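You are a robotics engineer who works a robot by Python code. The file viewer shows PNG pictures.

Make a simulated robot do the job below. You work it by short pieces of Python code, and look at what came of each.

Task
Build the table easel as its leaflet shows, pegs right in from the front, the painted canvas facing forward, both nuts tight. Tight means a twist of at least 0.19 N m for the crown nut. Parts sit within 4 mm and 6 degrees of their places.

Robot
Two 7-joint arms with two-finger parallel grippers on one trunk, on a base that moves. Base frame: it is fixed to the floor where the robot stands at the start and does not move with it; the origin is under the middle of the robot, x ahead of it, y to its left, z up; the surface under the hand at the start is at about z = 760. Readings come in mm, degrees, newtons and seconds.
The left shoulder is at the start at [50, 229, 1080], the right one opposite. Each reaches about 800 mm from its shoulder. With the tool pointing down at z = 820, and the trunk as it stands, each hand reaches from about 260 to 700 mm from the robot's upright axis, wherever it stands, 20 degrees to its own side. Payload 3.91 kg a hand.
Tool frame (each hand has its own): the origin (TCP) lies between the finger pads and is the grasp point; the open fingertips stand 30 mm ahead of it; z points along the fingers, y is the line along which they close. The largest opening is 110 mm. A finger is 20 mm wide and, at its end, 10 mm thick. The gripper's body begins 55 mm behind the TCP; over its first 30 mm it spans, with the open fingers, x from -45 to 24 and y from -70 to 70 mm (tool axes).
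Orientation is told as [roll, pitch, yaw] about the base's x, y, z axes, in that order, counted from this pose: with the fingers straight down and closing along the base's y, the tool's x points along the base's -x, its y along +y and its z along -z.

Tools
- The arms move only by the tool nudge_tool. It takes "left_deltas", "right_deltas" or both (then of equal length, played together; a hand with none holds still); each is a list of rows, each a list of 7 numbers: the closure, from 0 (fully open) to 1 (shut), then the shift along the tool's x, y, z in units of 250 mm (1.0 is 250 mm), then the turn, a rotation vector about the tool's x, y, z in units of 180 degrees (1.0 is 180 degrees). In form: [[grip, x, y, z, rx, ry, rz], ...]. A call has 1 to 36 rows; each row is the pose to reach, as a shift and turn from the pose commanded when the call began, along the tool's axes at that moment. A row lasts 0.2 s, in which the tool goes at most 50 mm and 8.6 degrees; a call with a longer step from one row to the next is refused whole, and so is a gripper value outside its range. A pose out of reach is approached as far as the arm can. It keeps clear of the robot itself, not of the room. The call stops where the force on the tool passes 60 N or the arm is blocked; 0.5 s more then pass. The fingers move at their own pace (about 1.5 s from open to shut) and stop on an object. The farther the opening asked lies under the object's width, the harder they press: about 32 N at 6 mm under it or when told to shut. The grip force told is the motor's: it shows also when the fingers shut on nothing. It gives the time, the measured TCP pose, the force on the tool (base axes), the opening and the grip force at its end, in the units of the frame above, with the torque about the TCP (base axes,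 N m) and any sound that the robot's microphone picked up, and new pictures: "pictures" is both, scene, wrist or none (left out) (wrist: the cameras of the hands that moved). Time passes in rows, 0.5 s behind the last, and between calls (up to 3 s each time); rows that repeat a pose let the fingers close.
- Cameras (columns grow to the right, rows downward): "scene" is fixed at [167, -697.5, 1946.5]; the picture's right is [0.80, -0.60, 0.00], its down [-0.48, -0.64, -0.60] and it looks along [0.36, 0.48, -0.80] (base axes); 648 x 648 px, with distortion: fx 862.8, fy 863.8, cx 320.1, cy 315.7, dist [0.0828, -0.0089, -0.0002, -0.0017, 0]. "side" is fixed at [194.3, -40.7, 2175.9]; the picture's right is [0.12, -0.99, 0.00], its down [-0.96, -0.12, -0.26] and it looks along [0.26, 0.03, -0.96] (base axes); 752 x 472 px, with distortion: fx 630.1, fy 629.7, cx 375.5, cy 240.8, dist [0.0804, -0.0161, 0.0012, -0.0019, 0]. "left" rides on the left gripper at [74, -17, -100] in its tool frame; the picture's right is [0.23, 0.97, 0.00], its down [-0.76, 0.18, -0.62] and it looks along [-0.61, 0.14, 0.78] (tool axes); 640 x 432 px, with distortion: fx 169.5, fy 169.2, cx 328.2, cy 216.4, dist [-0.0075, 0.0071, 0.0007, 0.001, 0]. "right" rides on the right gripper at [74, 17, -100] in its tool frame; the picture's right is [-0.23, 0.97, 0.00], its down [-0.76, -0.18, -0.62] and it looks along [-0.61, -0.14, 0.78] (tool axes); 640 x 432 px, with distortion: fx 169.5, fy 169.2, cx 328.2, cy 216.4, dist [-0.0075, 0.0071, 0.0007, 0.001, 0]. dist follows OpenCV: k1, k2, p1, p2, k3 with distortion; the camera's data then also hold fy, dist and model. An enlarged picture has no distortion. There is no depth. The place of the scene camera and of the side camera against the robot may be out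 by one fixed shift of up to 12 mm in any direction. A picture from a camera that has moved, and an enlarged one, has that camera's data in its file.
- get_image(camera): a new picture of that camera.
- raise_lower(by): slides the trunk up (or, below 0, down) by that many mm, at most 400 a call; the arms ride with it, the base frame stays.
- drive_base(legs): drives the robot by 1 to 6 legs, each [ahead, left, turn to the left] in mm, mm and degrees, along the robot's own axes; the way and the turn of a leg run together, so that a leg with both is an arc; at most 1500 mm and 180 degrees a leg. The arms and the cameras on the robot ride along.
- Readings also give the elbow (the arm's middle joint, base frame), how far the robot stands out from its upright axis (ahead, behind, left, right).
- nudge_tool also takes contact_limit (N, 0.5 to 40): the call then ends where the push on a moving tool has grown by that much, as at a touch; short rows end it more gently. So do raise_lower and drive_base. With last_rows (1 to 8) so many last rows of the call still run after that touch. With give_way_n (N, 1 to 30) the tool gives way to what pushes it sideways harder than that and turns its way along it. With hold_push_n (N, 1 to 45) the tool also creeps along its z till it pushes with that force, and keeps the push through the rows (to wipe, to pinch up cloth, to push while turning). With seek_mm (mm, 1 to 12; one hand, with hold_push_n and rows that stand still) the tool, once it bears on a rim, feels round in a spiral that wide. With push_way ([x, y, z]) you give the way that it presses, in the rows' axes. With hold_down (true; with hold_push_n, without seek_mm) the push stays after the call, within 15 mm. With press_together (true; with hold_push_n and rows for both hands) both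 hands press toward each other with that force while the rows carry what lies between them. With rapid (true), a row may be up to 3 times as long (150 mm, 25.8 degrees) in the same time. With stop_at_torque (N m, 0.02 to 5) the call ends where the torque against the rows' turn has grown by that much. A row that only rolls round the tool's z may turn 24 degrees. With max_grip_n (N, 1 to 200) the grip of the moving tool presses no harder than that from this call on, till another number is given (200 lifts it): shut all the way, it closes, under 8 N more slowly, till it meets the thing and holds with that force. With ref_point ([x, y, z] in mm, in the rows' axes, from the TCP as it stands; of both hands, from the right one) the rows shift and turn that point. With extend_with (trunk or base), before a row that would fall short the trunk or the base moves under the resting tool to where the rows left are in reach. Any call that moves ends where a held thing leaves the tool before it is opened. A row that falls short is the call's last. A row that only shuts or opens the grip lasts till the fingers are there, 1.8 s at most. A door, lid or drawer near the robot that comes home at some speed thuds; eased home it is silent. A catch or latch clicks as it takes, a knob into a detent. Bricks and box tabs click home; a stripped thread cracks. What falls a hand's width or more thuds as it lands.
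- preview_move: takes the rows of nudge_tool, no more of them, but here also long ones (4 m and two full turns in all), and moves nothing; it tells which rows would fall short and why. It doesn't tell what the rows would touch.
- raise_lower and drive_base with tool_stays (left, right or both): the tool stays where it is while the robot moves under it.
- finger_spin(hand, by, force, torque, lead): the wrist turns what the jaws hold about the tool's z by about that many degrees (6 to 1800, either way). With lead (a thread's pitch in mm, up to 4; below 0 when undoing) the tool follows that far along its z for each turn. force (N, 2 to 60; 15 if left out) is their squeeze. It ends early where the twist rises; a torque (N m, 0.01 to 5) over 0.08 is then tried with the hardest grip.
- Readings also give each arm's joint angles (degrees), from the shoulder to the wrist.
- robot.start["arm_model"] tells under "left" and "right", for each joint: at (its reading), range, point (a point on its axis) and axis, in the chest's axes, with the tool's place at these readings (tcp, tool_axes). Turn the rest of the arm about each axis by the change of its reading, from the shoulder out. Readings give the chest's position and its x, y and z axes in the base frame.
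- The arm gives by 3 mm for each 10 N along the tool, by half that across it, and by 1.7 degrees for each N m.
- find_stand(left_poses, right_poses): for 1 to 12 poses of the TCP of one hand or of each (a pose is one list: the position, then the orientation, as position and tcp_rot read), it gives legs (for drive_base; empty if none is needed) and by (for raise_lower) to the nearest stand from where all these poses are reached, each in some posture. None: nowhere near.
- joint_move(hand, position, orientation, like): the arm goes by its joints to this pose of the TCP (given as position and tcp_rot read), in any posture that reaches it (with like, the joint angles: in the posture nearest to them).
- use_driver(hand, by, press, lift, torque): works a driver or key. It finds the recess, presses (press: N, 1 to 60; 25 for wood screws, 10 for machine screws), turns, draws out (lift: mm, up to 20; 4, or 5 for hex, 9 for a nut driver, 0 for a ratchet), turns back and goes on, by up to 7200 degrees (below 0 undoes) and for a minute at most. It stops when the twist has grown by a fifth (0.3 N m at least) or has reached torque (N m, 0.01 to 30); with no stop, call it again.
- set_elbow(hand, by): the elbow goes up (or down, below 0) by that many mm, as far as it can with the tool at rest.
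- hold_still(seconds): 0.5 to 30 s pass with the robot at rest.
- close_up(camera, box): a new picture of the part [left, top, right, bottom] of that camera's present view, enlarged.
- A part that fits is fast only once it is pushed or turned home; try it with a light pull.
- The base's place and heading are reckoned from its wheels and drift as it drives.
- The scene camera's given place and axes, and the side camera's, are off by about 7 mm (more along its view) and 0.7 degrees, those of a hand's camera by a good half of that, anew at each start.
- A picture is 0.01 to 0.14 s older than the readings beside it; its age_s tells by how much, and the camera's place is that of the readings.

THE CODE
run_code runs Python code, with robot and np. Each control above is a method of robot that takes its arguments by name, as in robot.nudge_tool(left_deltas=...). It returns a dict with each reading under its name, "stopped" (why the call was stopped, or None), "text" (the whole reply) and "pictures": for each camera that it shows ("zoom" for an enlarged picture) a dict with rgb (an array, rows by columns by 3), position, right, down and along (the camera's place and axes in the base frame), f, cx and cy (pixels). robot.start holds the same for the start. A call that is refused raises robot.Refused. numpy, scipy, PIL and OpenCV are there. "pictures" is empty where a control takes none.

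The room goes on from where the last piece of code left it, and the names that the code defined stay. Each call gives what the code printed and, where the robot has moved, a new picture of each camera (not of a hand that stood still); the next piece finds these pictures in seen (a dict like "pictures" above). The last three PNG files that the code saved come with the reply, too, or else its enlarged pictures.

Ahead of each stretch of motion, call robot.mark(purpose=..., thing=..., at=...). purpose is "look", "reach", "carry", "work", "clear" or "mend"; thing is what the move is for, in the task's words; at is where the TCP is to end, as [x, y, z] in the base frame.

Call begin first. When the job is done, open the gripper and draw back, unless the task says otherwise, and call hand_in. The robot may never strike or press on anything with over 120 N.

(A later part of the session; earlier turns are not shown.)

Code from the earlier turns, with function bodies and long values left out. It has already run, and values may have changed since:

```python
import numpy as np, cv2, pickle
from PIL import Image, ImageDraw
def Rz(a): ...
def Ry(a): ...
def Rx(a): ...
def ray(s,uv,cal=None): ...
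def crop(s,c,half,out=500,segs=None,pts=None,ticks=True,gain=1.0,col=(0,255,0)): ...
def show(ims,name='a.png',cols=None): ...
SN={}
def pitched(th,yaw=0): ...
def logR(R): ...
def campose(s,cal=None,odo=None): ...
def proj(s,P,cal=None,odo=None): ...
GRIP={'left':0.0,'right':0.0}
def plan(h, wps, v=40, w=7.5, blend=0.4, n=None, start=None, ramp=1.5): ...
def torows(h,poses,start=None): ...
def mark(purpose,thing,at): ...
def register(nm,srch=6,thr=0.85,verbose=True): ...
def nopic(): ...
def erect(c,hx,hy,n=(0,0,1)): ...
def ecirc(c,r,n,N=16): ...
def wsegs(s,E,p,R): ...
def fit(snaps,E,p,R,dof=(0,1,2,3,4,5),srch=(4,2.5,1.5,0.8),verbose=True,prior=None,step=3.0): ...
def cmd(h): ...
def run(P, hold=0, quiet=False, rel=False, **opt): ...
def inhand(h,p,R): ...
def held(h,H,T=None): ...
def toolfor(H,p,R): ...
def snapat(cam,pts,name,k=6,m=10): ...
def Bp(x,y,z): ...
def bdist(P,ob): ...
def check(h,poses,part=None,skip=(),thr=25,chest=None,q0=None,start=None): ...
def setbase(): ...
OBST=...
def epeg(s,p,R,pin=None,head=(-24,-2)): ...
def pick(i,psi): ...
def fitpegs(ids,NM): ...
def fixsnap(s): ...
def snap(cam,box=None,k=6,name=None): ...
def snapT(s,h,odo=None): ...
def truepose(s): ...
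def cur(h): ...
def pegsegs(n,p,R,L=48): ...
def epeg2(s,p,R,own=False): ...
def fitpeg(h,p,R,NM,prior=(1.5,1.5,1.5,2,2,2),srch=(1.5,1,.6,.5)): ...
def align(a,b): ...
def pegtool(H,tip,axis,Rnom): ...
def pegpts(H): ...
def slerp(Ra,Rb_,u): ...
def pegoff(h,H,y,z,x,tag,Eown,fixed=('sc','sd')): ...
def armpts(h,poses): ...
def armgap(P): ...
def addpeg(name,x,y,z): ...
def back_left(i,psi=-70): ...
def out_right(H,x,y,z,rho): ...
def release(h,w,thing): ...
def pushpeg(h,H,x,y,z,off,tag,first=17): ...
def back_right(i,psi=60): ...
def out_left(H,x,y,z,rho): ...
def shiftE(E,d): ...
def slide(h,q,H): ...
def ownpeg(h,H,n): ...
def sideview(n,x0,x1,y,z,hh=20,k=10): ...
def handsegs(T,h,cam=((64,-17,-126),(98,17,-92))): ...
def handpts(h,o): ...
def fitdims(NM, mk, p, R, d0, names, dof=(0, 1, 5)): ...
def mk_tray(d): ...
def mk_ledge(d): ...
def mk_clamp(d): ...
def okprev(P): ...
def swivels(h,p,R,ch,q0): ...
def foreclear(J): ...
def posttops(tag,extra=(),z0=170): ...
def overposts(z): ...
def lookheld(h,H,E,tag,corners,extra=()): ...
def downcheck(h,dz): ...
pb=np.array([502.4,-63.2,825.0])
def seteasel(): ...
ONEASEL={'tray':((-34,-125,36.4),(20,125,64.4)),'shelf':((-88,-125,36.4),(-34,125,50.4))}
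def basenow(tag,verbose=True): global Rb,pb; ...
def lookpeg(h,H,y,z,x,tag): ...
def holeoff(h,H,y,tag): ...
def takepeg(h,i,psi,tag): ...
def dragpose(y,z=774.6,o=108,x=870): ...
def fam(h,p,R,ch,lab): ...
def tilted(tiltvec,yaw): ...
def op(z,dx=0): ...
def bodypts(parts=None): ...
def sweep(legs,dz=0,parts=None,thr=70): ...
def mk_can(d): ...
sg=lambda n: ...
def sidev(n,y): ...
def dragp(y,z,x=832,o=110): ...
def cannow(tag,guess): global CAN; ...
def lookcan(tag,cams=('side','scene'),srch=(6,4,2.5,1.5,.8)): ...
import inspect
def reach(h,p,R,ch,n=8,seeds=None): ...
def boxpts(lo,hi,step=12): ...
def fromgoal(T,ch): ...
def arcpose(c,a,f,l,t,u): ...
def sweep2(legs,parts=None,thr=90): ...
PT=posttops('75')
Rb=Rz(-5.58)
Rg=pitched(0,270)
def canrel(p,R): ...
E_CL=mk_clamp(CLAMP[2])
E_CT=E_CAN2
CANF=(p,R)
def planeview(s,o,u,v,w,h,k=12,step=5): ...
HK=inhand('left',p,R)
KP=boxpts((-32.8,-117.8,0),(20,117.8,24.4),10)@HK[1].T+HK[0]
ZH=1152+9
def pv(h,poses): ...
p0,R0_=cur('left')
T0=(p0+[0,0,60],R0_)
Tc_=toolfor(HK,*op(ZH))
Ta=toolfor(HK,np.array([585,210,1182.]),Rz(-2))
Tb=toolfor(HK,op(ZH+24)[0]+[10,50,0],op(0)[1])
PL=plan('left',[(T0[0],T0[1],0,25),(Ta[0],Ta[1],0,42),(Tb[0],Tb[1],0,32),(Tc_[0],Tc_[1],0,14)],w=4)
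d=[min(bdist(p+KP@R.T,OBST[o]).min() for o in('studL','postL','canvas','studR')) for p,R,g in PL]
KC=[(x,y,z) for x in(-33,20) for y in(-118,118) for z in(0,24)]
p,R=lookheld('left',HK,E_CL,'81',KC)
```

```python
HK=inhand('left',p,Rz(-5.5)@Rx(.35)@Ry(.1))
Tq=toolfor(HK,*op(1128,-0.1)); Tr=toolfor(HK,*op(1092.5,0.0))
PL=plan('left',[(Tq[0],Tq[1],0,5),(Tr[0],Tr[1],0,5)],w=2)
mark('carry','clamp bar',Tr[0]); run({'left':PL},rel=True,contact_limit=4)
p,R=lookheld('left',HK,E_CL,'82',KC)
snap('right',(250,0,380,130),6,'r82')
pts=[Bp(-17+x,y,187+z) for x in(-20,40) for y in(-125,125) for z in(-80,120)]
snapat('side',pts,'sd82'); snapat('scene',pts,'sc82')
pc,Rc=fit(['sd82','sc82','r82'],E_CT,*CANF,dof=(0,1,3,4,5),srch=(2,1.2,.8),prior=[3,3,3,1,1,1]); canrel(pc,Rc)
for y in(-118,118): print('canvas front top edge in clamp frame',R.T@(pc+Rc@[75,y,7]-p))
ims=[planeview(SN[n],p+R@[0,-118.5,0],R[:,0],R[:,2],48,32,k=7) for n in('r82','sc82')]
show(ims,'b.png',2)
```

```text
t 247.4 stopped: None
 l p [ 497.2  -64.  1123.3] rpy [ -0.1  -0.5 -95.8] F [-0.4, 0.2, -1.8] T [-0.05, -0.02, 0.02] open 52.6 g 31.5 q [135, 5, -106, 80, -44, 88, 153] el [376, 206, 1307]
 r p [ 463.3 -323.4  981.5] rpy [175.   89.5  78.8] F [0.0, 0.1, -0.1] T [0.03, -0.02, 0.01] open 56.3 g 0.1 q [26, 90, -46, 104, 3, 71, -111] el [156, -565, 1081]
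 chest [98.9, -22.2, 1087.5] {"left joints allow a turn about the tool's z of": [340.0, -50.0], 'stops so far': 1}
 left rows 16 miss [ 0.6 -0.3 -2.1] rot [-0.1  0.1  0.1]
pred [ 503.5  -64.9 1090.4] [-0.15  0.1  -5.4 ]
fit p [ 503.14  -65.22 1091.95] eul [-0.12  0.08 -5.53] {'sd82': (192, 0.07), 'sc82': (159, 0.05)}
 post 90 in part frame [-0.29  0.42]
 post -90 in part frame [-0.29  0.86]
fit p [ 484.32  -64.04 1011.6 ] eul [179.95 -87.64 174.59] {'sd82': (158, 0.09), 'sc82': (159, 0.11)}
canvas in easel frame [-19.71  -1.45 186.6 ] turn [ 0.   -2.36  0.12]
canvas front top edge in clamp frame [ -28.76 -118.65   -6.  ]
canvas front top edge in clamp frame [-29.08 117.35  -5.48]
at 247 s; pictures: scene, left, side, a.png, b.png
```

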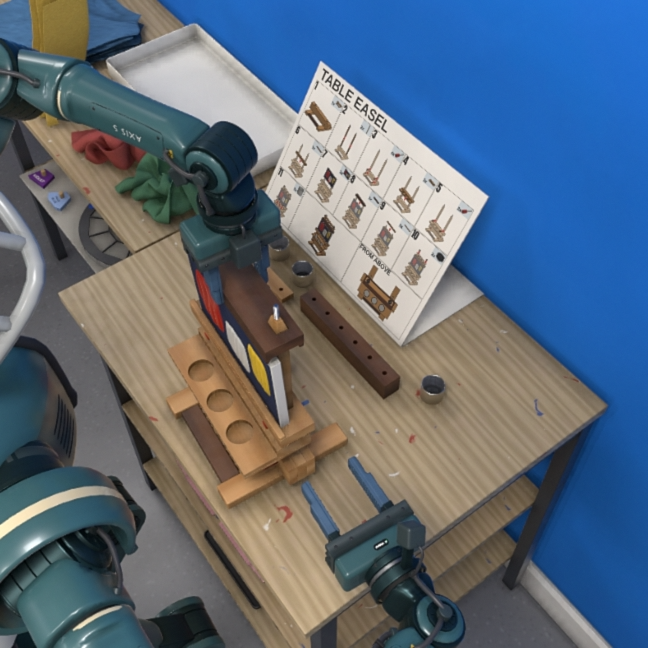

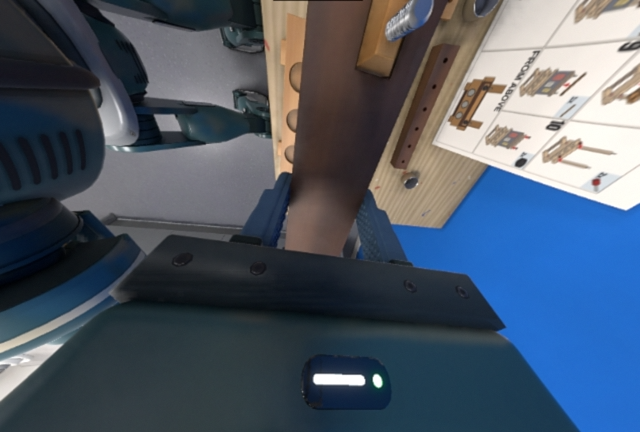

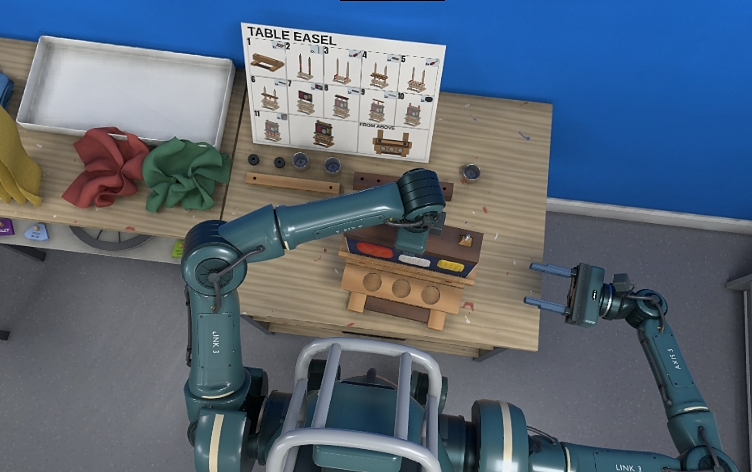

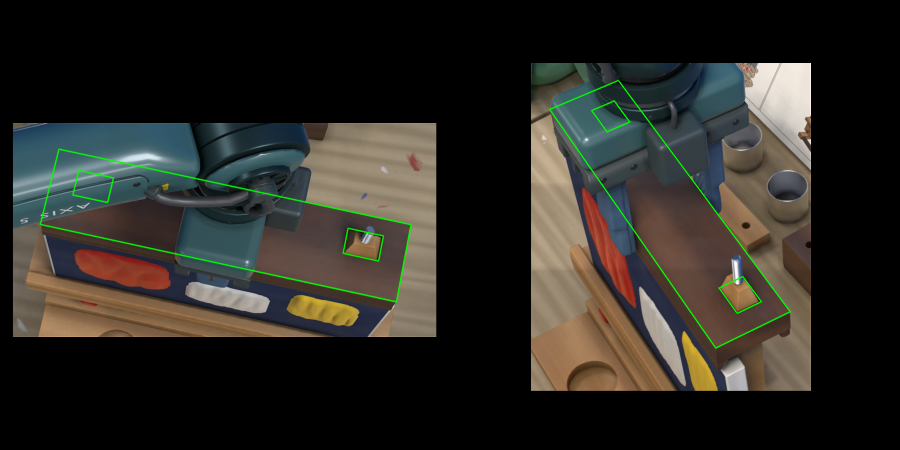

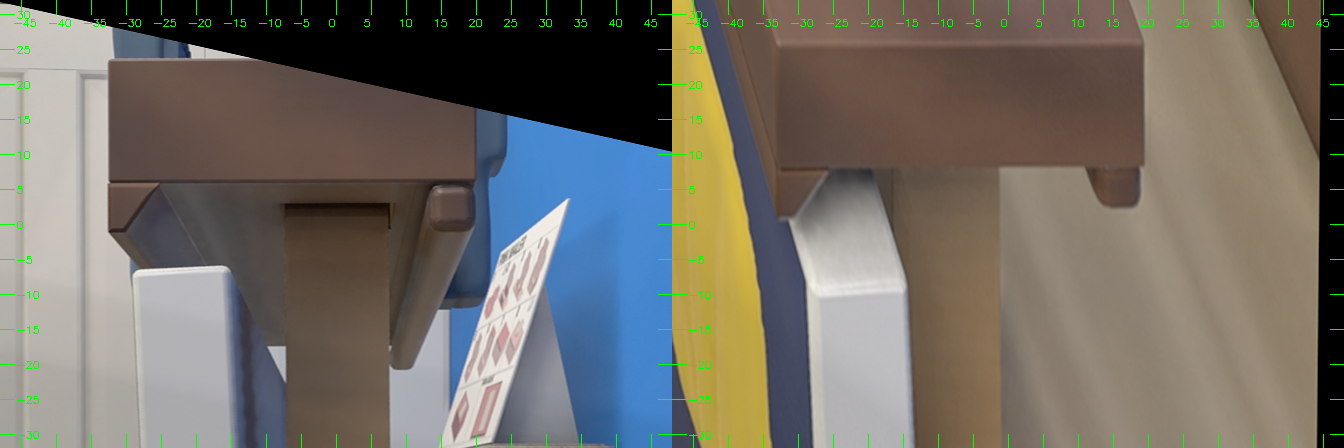

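```python
HK=inhand('left',p,R); pl_,Rl_=cur('left')
PL=plan('left',[(pl_+Rb@[-0.5,0.4,-4],Rl_,0,2),(pl_+Rb@[-0.4,0.5,-14.2],Rl_,0,1.6)],w=2)
mark('carry','clamp bar',pl_+[0,0,-13]); run({'left':PL},rel=True,contact_limit=5)
p,R=lookheld('left',HK,E_CL,'83',KC)
snap('right',(250,0,380,230),6,'r83')
snapat('side',pts,'sd83'); snapat('scene',pts,'sc83')
ims=[planeview(SN[n],p+R@[0,-118.5,0],R[:,0],R[:,2],48,32,k=7) for n in('r83','sc83')]
show(ims,'b.png',2)
```

```text
t 250.1 stopped: stopped in row 10 (left hand): the force on the tool changed by as much as was asked; the commanded pose now lies on the row's line, as far along as the tool got
 l p [ 496.4  -62.6 1113.8] rpy [  0.   -0.3 -95.8] F [-0.4, 0.0, 0.4] T [0.13, 0.01, 0.01] open 52.6 g 31.7 q [135, 5, -107, 82, -44, 87, 153] el [380, 210, 1305]
 r p [ 463.1 -323.4  981.5] rpy [174.6  89.7  78.3] F [0.1, 0.9, 0.3] T [0.02, 0.04, 0.0] open 56.3 g 0.1 q [26, 90, -46, 104, 3, 71, -111] el [156, -565, 1081]
 chest [98.7, -22.2, 1087.5] {"left joints allow a turn about the tool's z of": [340.0, -50.0], 'stops so far': 1, 'stopped in row 10 (left hand)': "the force on the tool changed by as much as was asked; the commanded pose now lies on the row's line, as far along as the tool got"}
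 left rows 10 miss [-0.4  0.9  4.7] rot [ 0.2 -0.1  0. ]
pred [ 502.5  -63.7 1082.5] [ 0.08 -0.02 -5.53]
fit p [ 501.26  -63.02 1084.27] eul [ 2.2   0.51 -4.98] {'sd83': (190, 0.09), 'sc83': (170, 0.1)}
 post 90 in part frame [ 2.64 -1.68]
 post -90 in part frame [ 0.91 -1.1 ]
at 250 s; pictures: scene, left, side, a.png, b.png
```

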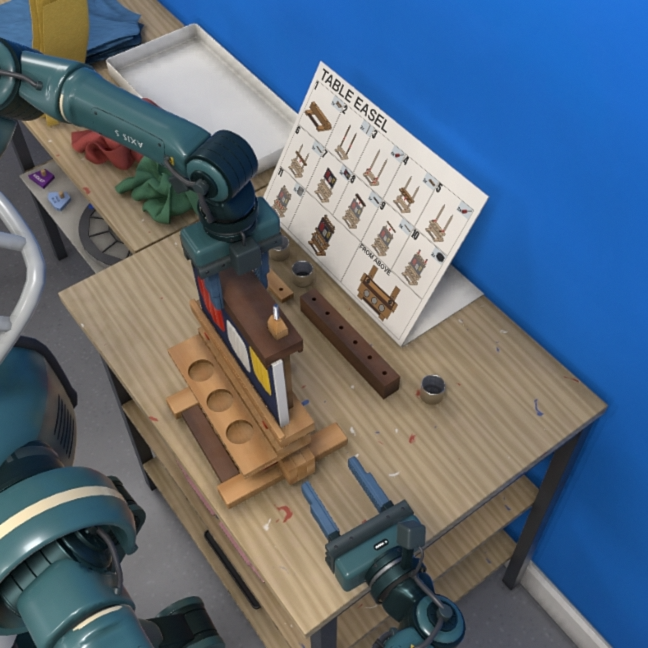

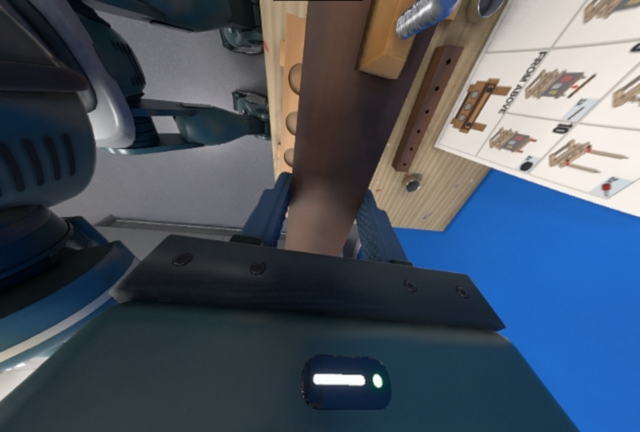

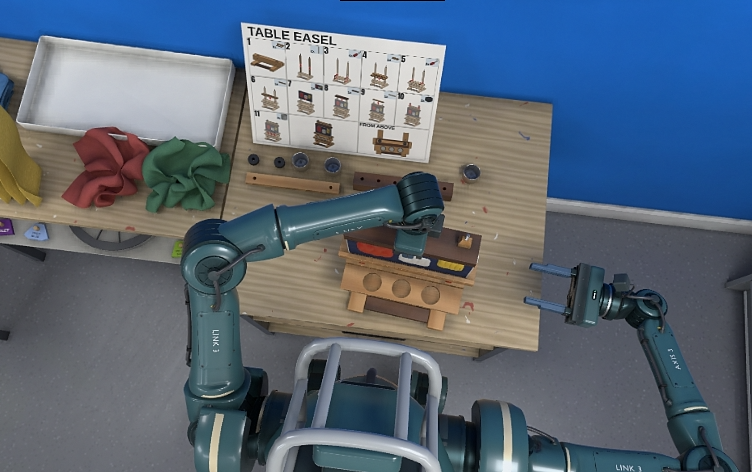

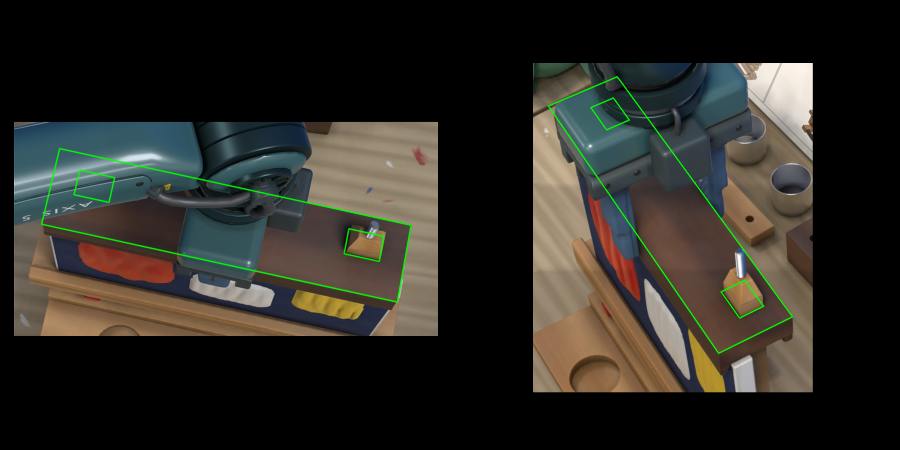

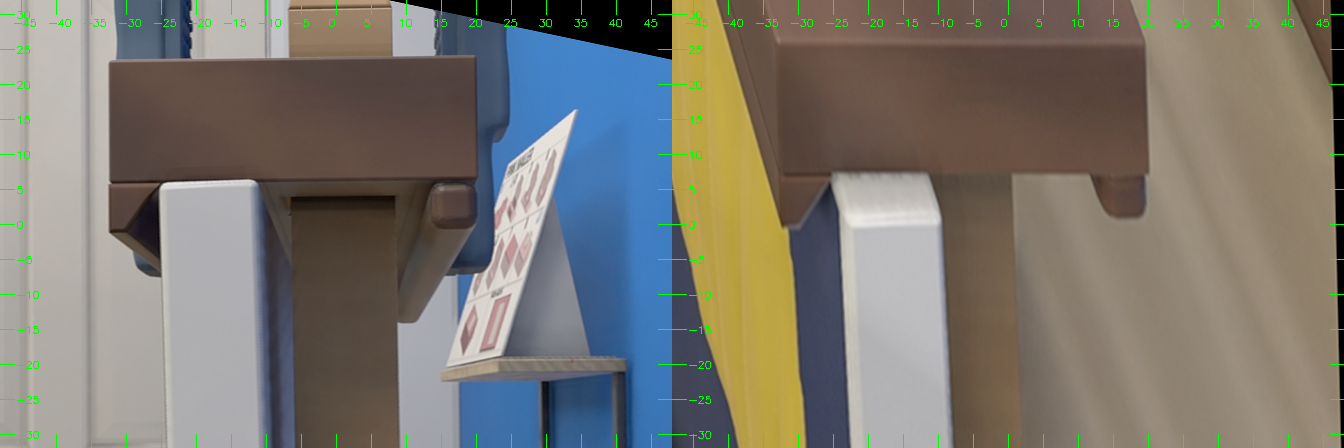

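```python
snap('left',(280,0,480,200),6,'l83')
pk,Rk=fit(['sd83','sc83','l83','r83'],E_CL,p,R,srch=(2,1.2,.8),prior=[3,3,3,2,2,2])
pc,Rc=fit(['sd83','sc83','r83'],E_CT,Bp(-19,-1.4,186.6),Rb@Ry(-1.5)@Ry(-90),dof=(0,1,3,4,5),srch=(2,1.2,.8),prior=[3,3,3,1,1,1]); canrel(pc,Rc)
print('clamp',Rb.T@(pk-pb),np.degrees(logR(Rb.T@Rk)))
for y in(-118,0,118): print('canvas front top edge in clamp frame',Rk.T@(pc+Rc@[75,y,7]-pk))
show([crop(SN['sd83'],Bp(-25,85,255),60,700,ticks=False),crop(SN['sc83'],Bp(-25,85,255),60,700,ticks=False)],'a.png')
s=SN['r83']; uv=proj(s,Bp(-20,0,262)); uv=np.array(uv).ravel().astype(int)
Image.fromarray(s.rgb[max(0,uv[1]-260):uv[1]+200,max(0,uv[0]-260):uv[0]+260]).resize((1040,920),Image.BICUBIC).save('b.png')
s=SN['l83']; Image.fromarray(s.rgb).resize((800,800),Image.LANCZOS).save('c.png')
```

```text
fit p [ 501.24  -62.94 1084.17] eul [ 2.21  0.6  -4.97] {'sd83': (189, 0.1), 'sc83': (173, 0.1), 'l83': (50, 0.6)}
fit p [ 485.27  -64.17 1011.6 ] eul [ 168.44  -87.78 -173.87] {'sd83': (167, 0.25), 'sc83': (140, 0.24)}
canvas in easel frame [-18.74  -1.49 186.6 ] turn [ 0.45 -2.18  0.15]
clamp [ -2.97   1.29 259.17] [2.2  0.61 0.6 ]
canvas front top edge in clamp frame [ -26.61 -120.98    5.57]
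canvas front top edge in clamp frame [-25.67  -3.04   1.96]
canvas front top edge in clamp frame [-24.74 114.9   -1.65]
at 250 s; pictures: a.png, b.png, c.png
```

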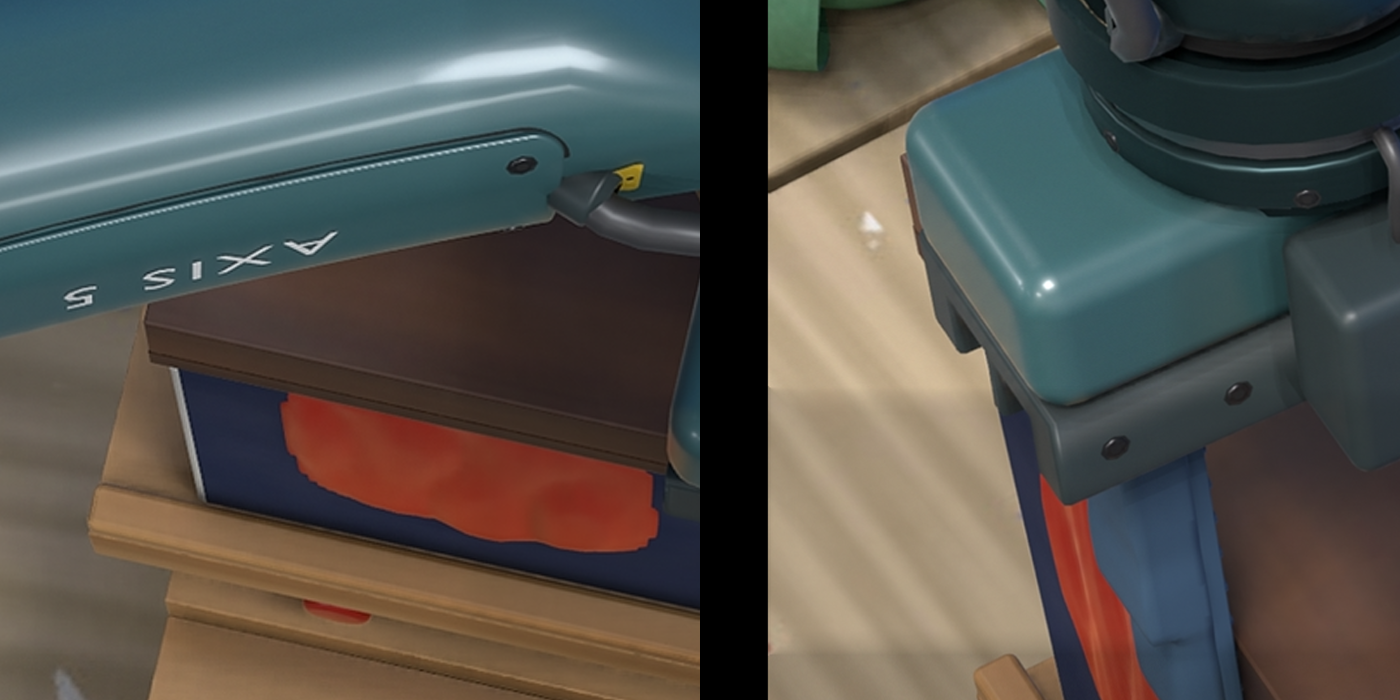

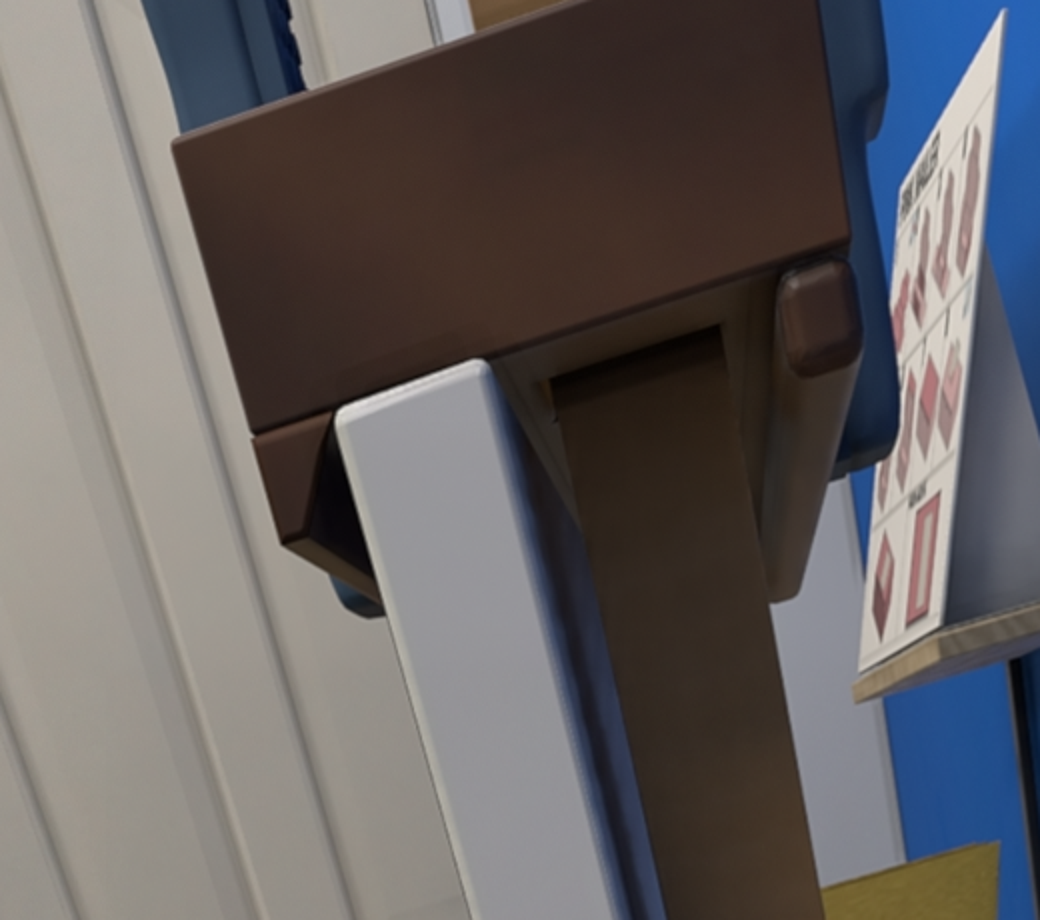

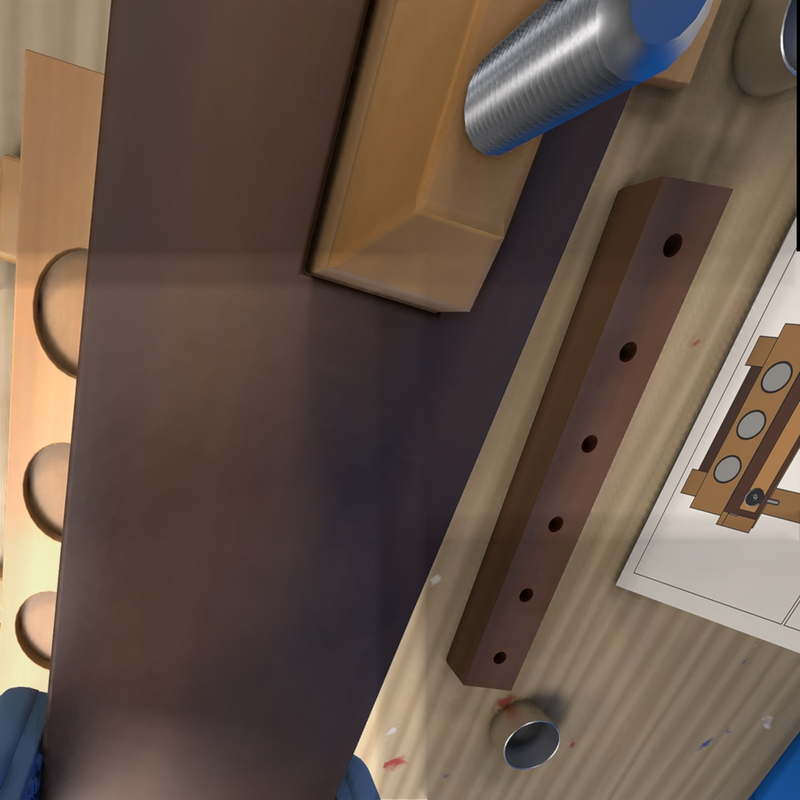

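```python
def planepts(s,uv,o,n): 
    return [ (lambda c,d: c+d*((o-c)@n)/(d@n))(*ray(s,u)) for u in uv]
for n in('r82','r83'):
    s=SN[n]; print(n,campose(s)[0].round(1))
# the same straight-on view of the plane through the bar's LEFT end, before and after
ims=[planeview(SN[n],Bp(0,117,262),Rb[:,0],np.array([0,0,1.]),60,40,k=6) for n in('r82','r83')]
ims+=[planeview(SN[n],Bp(0,-118,262),Rb[:,0],np.array([0,0,1.]),60,40,k=6) for n in('r82','r83')]
show(ims,'a.png',2)
show([planeview(SN['l83'],Bp(0,79,290),Rb[:,0],np.array([0,0,1.]),25,25,k=12)],'b.png')
pl3,Rl3=fit(['l83'],E_CL,*held('left',HK),dof=(0,1,2,5),srch=(3,2,1.2,.8),prior=[3,3,3,2,2,2]); print(held('left',HK)[0])
```

```text
r82 [ 470.5 -422.  1051.7]
r83 [ 470.3 -422.  1051.8]
fit p [ 502.57  -63.08 1078.93] eul [ 0.13 -0.01 -5.58] {'l83': (75, 0.01)}
[ 502.33  -63.2  1081.41]
at 250 s; pictures: a.png, b.png
```

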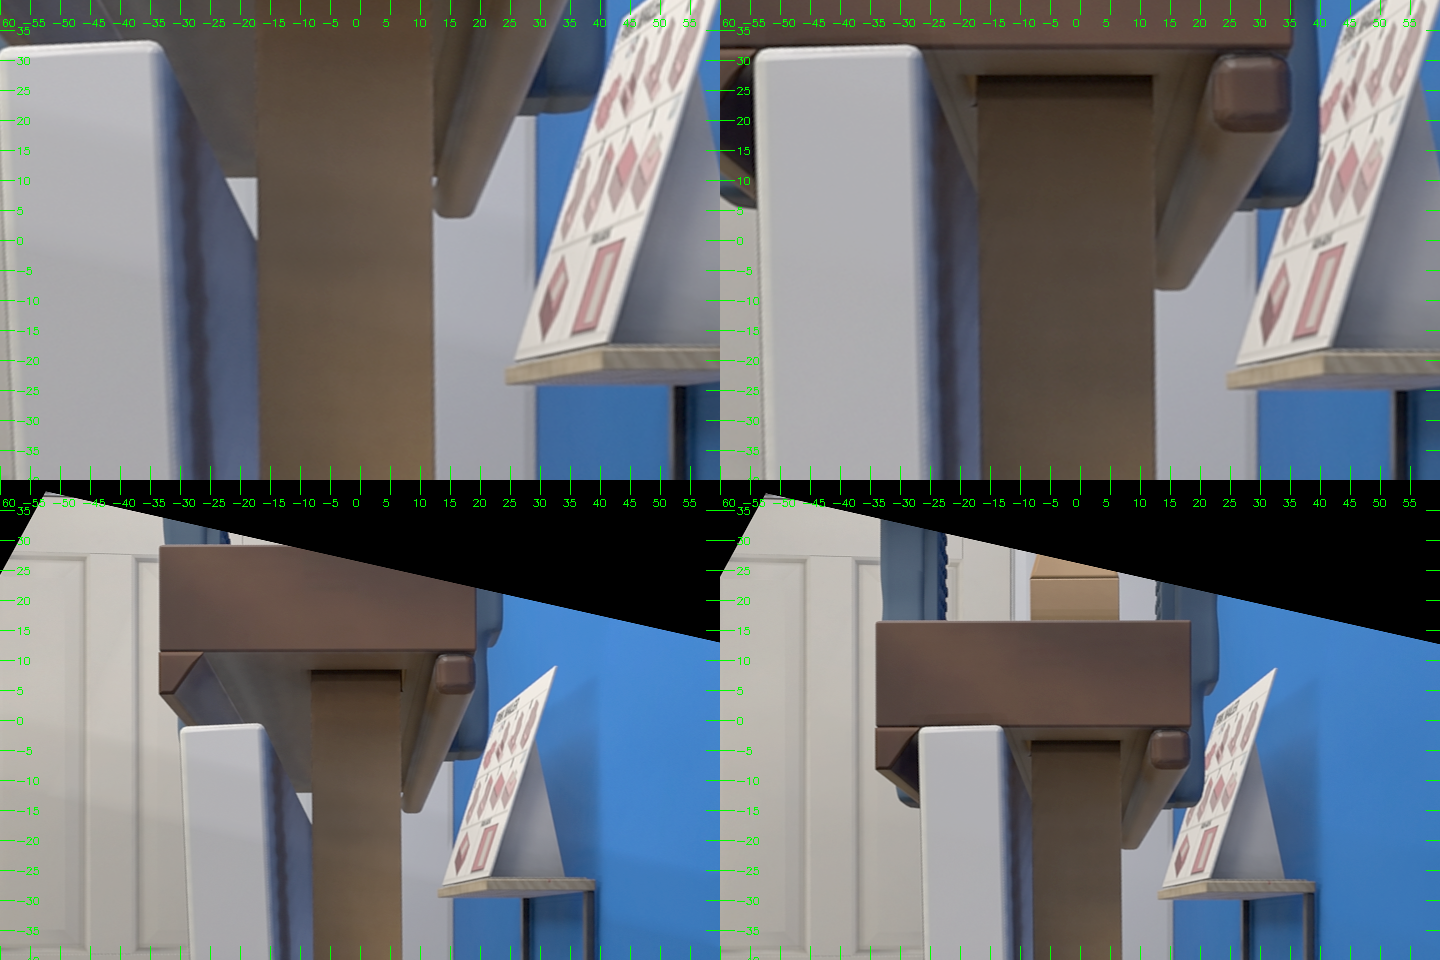

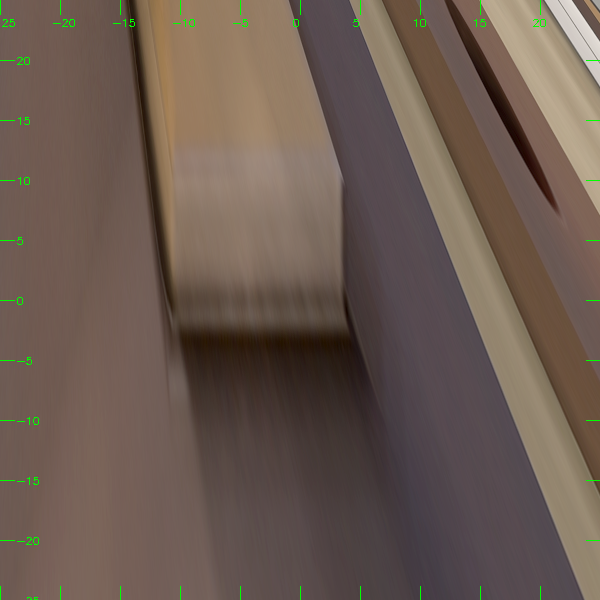

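```python
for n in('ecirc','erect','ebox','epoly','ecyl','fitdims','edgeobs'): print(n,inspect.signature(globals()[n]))
pts=[[x,y,z] for x in(660,760) for y in(100,345) for z in(760,795)]
snapat('side',pts,'sd84'); snapat('scene',pts,'sc84')
def mk_crown(d): return erect((0,0,d[0]),d[1],d[2])+ecirc((0,90,d[0]),d[3])+ecirc((0,-90,d[0]),d[3])
dC=np.array([12,13,110,4.])
p,R=fit(['sd84','sc84','l78'],mk_crown(dC),np.array([681,221,760.7]),np.eye(3),dof=(0,1,5),srch=(3,2,1,.7))
try:
    print(fitdims(['sd84','sc84','l78'],mk_crown,dC,p,R))
except Exception as e: print('ERR',e)
show([crop(SN[n],p+[20,0,10],135,500,wsegs(SN[n],mk_crown(dC),p,R),ticks=False) for n in('sd84','sc84','l78')],'a.png')
```

```text
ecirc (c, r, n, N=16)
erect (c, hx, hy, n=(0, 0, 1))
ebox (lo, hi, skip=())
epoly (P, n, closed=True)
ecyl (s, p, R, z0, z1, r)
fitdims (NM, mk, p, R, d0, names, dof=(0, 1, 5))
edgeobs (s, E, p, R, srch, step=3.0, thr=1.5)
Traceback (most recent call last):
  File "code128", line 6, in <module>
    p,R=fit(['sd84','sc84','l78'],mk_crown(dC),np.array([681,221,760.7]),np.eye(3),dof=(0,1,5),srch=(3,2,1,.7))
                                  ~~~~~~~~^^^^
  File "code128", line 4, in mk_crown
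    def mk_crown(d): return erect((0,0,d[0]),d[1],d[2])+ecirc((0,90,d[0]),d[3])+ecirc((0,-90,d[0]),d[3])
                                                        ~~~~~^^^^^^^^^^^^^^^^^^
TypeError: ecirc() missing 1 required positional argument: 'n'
at 250 s; pictures: 1939_zoom.png, 1940_zoom.png, 1941_zoom.png
```

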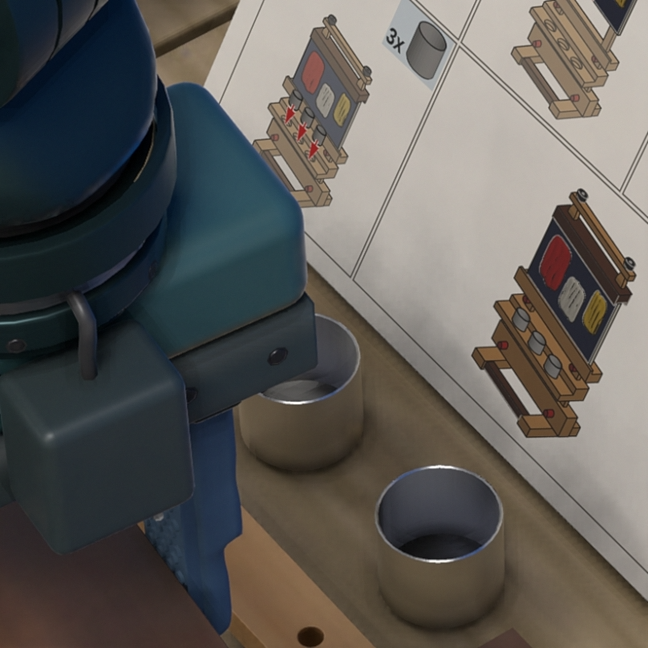

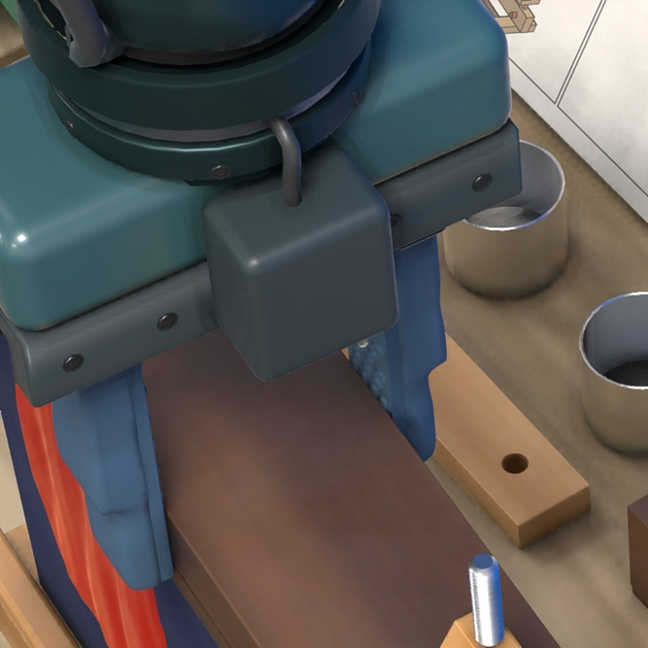

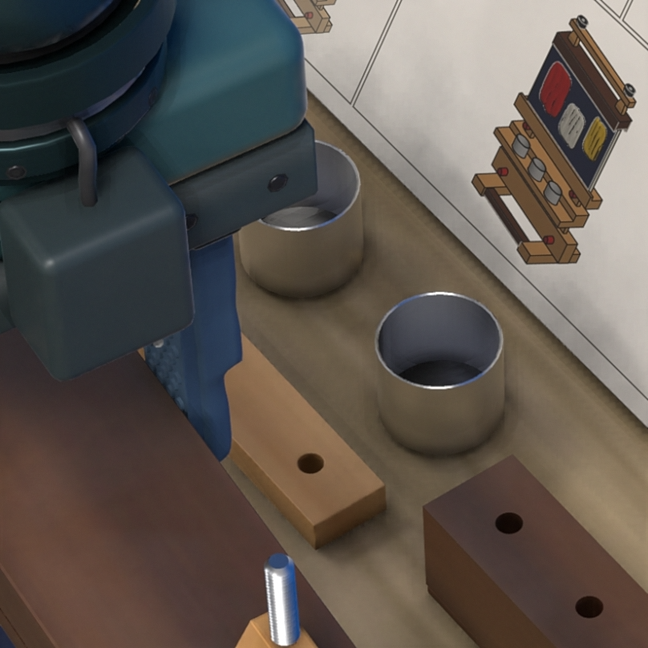

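```python
UZ=np.array([0,0,1.])
def mk_crown(d): return erect((0,0,d[0]),d[1],d[2])+ecirc((0,d[4],d[0]),d[3],UZ)+ecirc((0,-d[4],d[0]),d[3],UZ)
dC=np.array([12,13,110,4.,90])
NM=['sd84','sc84','sc78','sd78']
p,R=fit(NM,mk_crown(dC),np.array([681,221,760.7]),np.eye(3),dof=(0,1,5),srch=(3,2,1,.7))
try:
    o=fitdims(NM,mk_crown,p,R,dC,['h','hx','hy','r','s']); print(o)
except Exception as e: print('ERR',e)
show([crop(SN[n],p+[20,0,10],135,500,wsegs(SN[n],mk_crown(dC),p,R),ticks=False) for n in('sd84','sc78','l78')],'a.png')
```

```text
fit p [680.68 220.64 760.7 ] eul [ 0.    0.   -0.04] {'sd84': (194, 0.11), 'sc84': (103, 0.2), 'sc78': (151, 0.2), 'sd78': (140, 0.27)}
p [681.  220.8 760.7] yaw -0.02 {'h': 11.2, 'hx': 12.9, 'hy': 109.7, 'r': 3.9, 's': 89.9} med 0.06
(array([680.97, 220.81, 760.7 ]), array([[ 1.,  0.,  0.],
       [-0.,  1.,  0.],
       [ 0.,  0.,  1.]]), array([ 11.23,  12.86, 109.73,   3.85,  89.86]))
at 250 s; pictures: a.png
```

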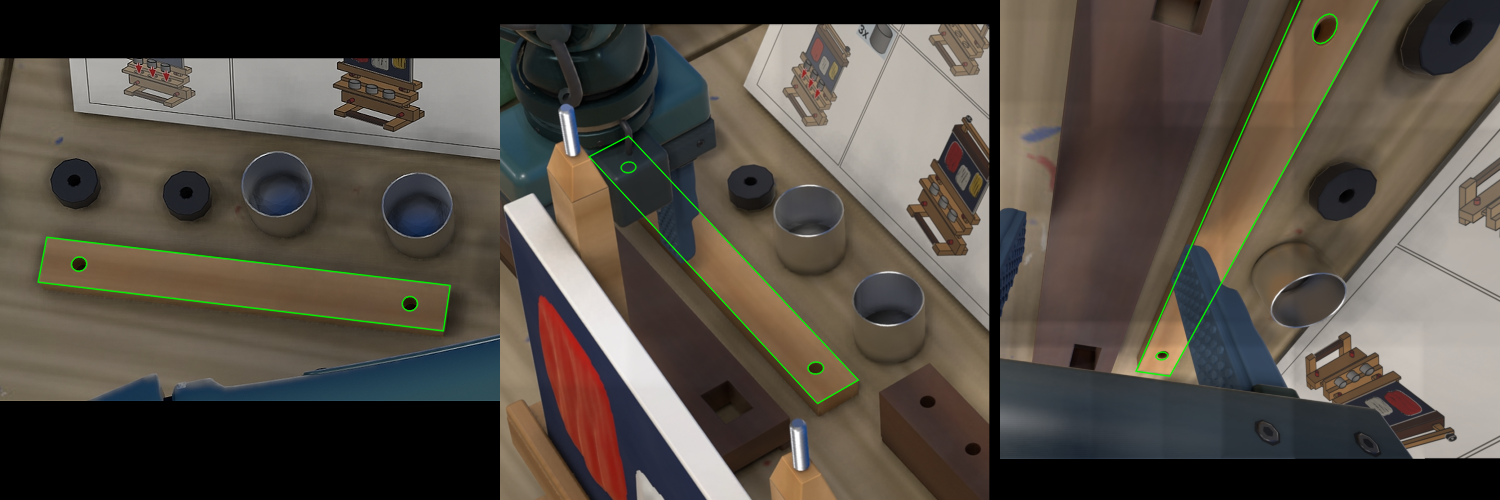

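```python
CROWN=o; E_CR=mk_crown(np.array([11.3,12.87,109.75,3.85,89.9]))
ONEASEL['clampOn']=((-34.5,-118,255),(19,118,279.5)); ONEASEL['canvasOn']=((-27,-122,112),(-9,119,262)); del OBST['canvas']; seteasel()
gcr=CROWN[0]+[0.3,20,32.6]
pl_,Rl_=cur('left')
W=[(pl_+[0,0,38],Rl_,66,18),(np.array([585,90,1150.]),Rg,50,40),(np.array([660,230,930.]),Rg,38,42),(gcr+[0,0,50],Rg,36,25),(gcr+[0,0,13],Rg,36,12)]
release('left',66,'clamp bar')
PL=plan('left',W,w=4); check('left',PL,thr=35); okprev({'left':PL})
check('left',plan('left',[(gcr,Rg,36,5)],start=(gcr+[0,0,13],Rg)),thr=12) if False else None
HP=handpts('left',36); 
for k,v in HP.items():
    Wp=gcr+v@Rg.T; d=np.hypot(Wp[:,0]-731.7,Wp[:,1]-208.3)-19; d2=np.hypot(Wp[:,0]-727.4,Wp[:,1]-259.2)-13
    print(k,np.min(np.maximum(d,Wp[:,2]-794)).round(1),np.min(np.maximum(d2,Wp[:,2]-776)).round(1))
nopic()
```

```text
released left 66.6 [0.0, 0.0, -0.6] []
left 21 rows; ik margin 20 err 0.0 q [  92.   33. -112.   64.  -79.   71.  119.] el [ 421.  361. 1088.] {'fing/postL': (-8, 5), 'fing/studL': (-2, 5), 'fing/cup1': (3, 18), 'fing/nut2': (3, 20), 'fing/clampOn': (6, 1), 'fing/crown': (6, 20), 'fing/canvasOn': (14, 0), 'fing/table': (16, 20)}
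fing 8.3 5.6
body 54.3 72.3
cam 101.9 109.9
at 251 s; pictures: scene, left, side, z.png
```

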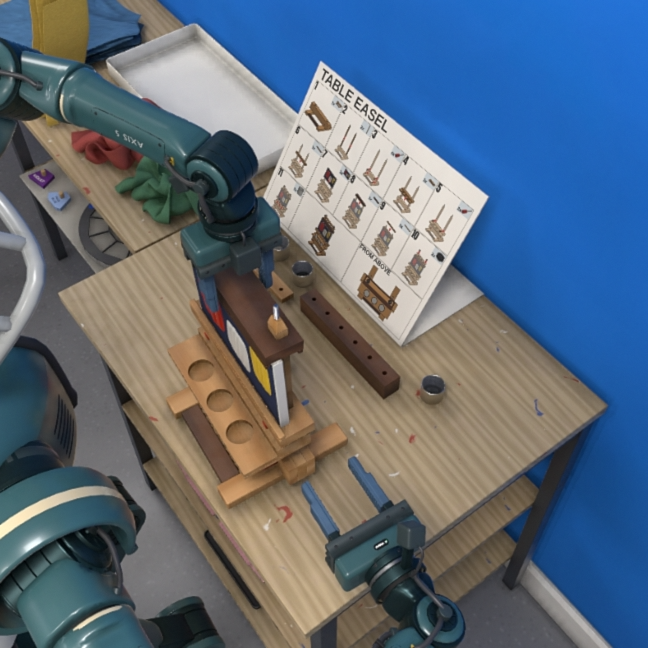

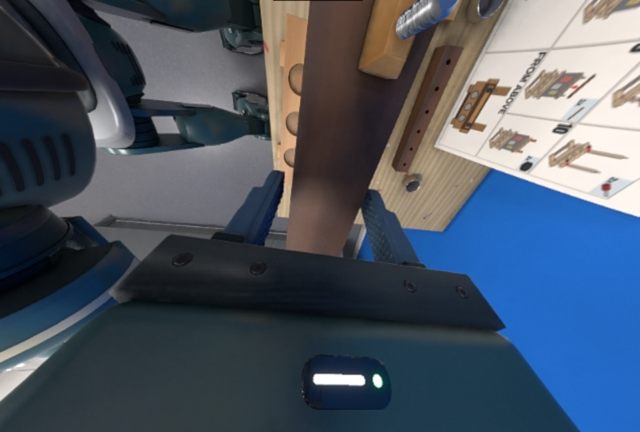

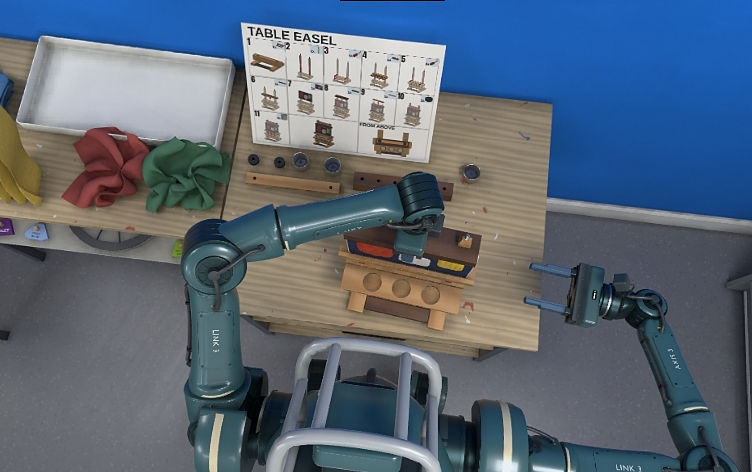

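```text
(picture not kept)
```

```python
W=[(pl_+[0,0,45],Rl_,66,18),(pl_+[25,25,90],Rl_,66,30),(np.array([600,110,1170.]),Rg,50,42),(np.array([665,235,930.]),Rg,38,42),(gcr+[-1,1,50],Rg,36,25),(gcr+[0,0,13],Rg,36,12)]
PL=plan('left',W,w=4); check('left',PL,thr=35); okprev({'left':PL})
def mind(h,PP,obs,part=None):
    out=[]
    for p,R,g in PP:
        pts=np.vstack(list(handpts(h,110*(1-g)).values())+([part] if part is not None else []))
        out.append(min(bdist(p+pts@R.T,OBST[o]).min() for o in obs))
    return np.round(out)
d=mind('left',PL,('postL','studL','postR','studR')); print(d); assert d.min()>12
mark('reach','crown bar',gcr); run({'left':PL})
snap('left',(250,0,560,300),6,'l85'); register('l85')
p,R=fit(['l85'],E_CR,CROWN[0],CROWN[1],dof=(0,1,5),srch=(3,2,1,.7))
PT0=PT; PT=posttops('85',z0=315)
pts=[Bp(-17+x,y,187+z) for x in(-20,40) for y in(-125,125) for z in(-80,150)]
snapat('side',pts,'sd85'); snapat('scene',pts,'sc85')
pk,Rk=fit(['sd85','sc85'],E_CL,Bp(-1.5,0,255),Rb,srch=(2,1.2,.8),prior=[3,3,3,2,2,2]); print('clamp',Rb.T@(pk-pb),np.degrees(logR(Rb.T@Rk)))
show([crop(SN[n],pk,160,700,wsegs(SN[n],E_CL,pk,Rk),ticks=False) for n in('sd85','sc85')],'a.png')
```

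```text
left 23 rows; ik margin 16 err 0.0 q [  92.   33. -113.   64.  -78.   71.  119.] el [ 422.  361. 1089.] {'fing/cup1': (3, 21), 'fing/nut2': (3, 22), 'fing/studL': (5, 6), 'fing/clampOn': (6, 1), 'fing/crown': (6, 22), 'fing/canvasOn': (14, 0), 'fing/table': (16, 22), 'fing/postL': (25, 7)}
[ 49.  57.  69.  63.  50.  15.   5.  36.  69.  74.  82. 100. 121. 142. 162. 176. 182. 186. 189. 190. 190. 190. 190.]
Traceback (most recent call last):
  File "code131", line 9, in <module>
    d=mind('left',PL,('postL','studL','postR','studR')); print(d); assert d.min()>12
                                                                          ^^^^^^^^^^
AssertionError
at 251 s; pictures: scene, side
```

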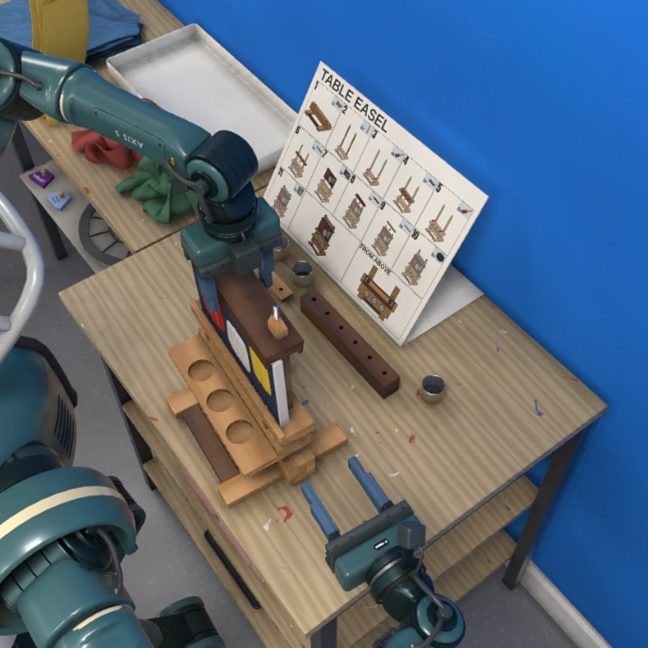

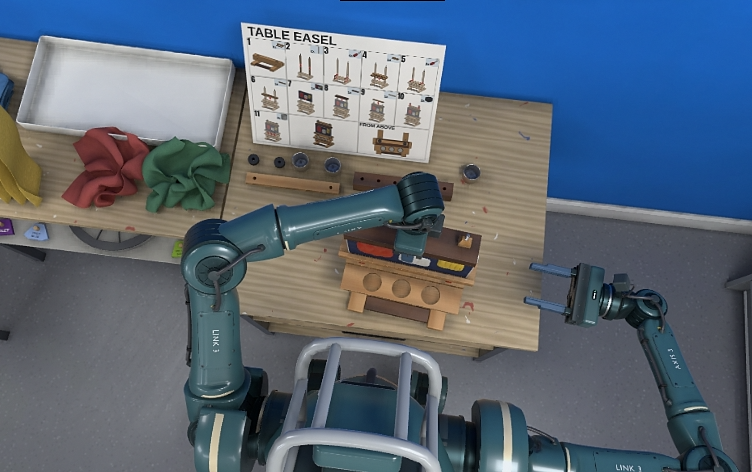

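```python
W=[(pl_+[0,0,45],Rl_,66,18),(pl_+[35,20,92],Rl_,66,30),(np.array([605,95,1200.]),Rg,50,42),(np.array([665,235,930.]),Rg,38,42),(gcr+[-1,1,50],Rg,36,25),(gcr+[0,0,13],Rg,36,12)]
PL=plan('left',W,w=4); check('left',PL,thr=25); okprev({'left':PL})
d=mind('left',PL,('postL','studL','postR','studR')); print(d); assert d.min()>12
mark('reach','crown bar',gcr); run({'left':PL})
snap('left',(250,0,560,300),6,'l85'); register('l85')
p,R=fit(['l85'],E_CR,CROWN[0],CROWN[1],dof=(0,1,5),srch=(3,2,1,.7))
pts=[Bp(-17+x,y,187+z) for x in(-20,40) for y in(-125,125) for z in(-80,150)]
snapat('side',pts,'sd85'); snapat('scene',pts,'sc85')
pk,Rk=fit(['sd85','sc85'],E_CL,Bp(-1.5,0,255),Rb,srch=(2,1.2,.8),prior=[3,3,3,2,2,2]); print('clamp',Rb.T@(pk-pb),np.degrees(logR(Rb.T@Rk)))
show([crop(SN[n],pk,160,700,wsegs(SN[n],E_CL,pk,Rk),ticks=False) for n in('sd85','sc85')],'a.png')
```

```text
left 23 rows; ik margin 15 err 0.0 q [  92.   33. -113.   64.  -78.   71.  119.] el [ 422.  361. 1090.] {'fing/cup1': (3, 21), 'fing/nut2': (3, 22), 'fing/clampOn': (6, 1), 'fing/crown': (6, 22), 'fing/canvasOn': (14, 0), 'fing/table': (16, 22), 'fing/studL': (20, 6)}
[ 49.  58.  69.  63.  52.  25.  24.  49.  76.  81.  84.  98. 118. 139. 159. 174. 181. 185. 189. 190. 190. 190. 190.]
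t 255.5 stopped: None
 l p [682.8 238.7 804.1] rpy [ -0.1  -0.1 -90.2] F [-0.6, -0.3, -1.0] T [-0.01, 0.0, 0.01] open 36.9 g 0.1 q [97, 30, -125, 63, -68, 66, 117] el [435, 340, 1112]
 r p [ 462.6 -323.5  980.8] rpy [169.9  89.6  73.7] F [0.2, 0.1, 0.1] T [0.01, 0.01, 0.01] open 56.3 g 0.1 q [26, 90, -46, 104, 3, 71, -111] el [157, -563, 1082]
 chest [99.2, -23.0, 1088.1] {"left joints allow a turn about the tool's z of": [290.0, -60.0], 'stops so far': 1}
 left rows 23 miss [ 1.5 -2.1 -2.2] rot [-0.1  0.1 -0.2]
l85 2 {'t13': [0.7, -0.3], 'fcrownL': [0.9, -0.3]}
fit p [681.95 220.39 760.7 ] eul [ 0.    0.   -0.08] {'l85': (144, 0.07)}
fit p [ 502.18  -64.11 1079.07] eul [-0.05  2.87 -5.54] {'sd85': (234, 0.07), 'sc85': (220, 0.07)}
clamp [ -1.92   0.22 254.07] [-0.05  2.87  0.04]
at 256 s; pictures: scene, left, side, a.png
```

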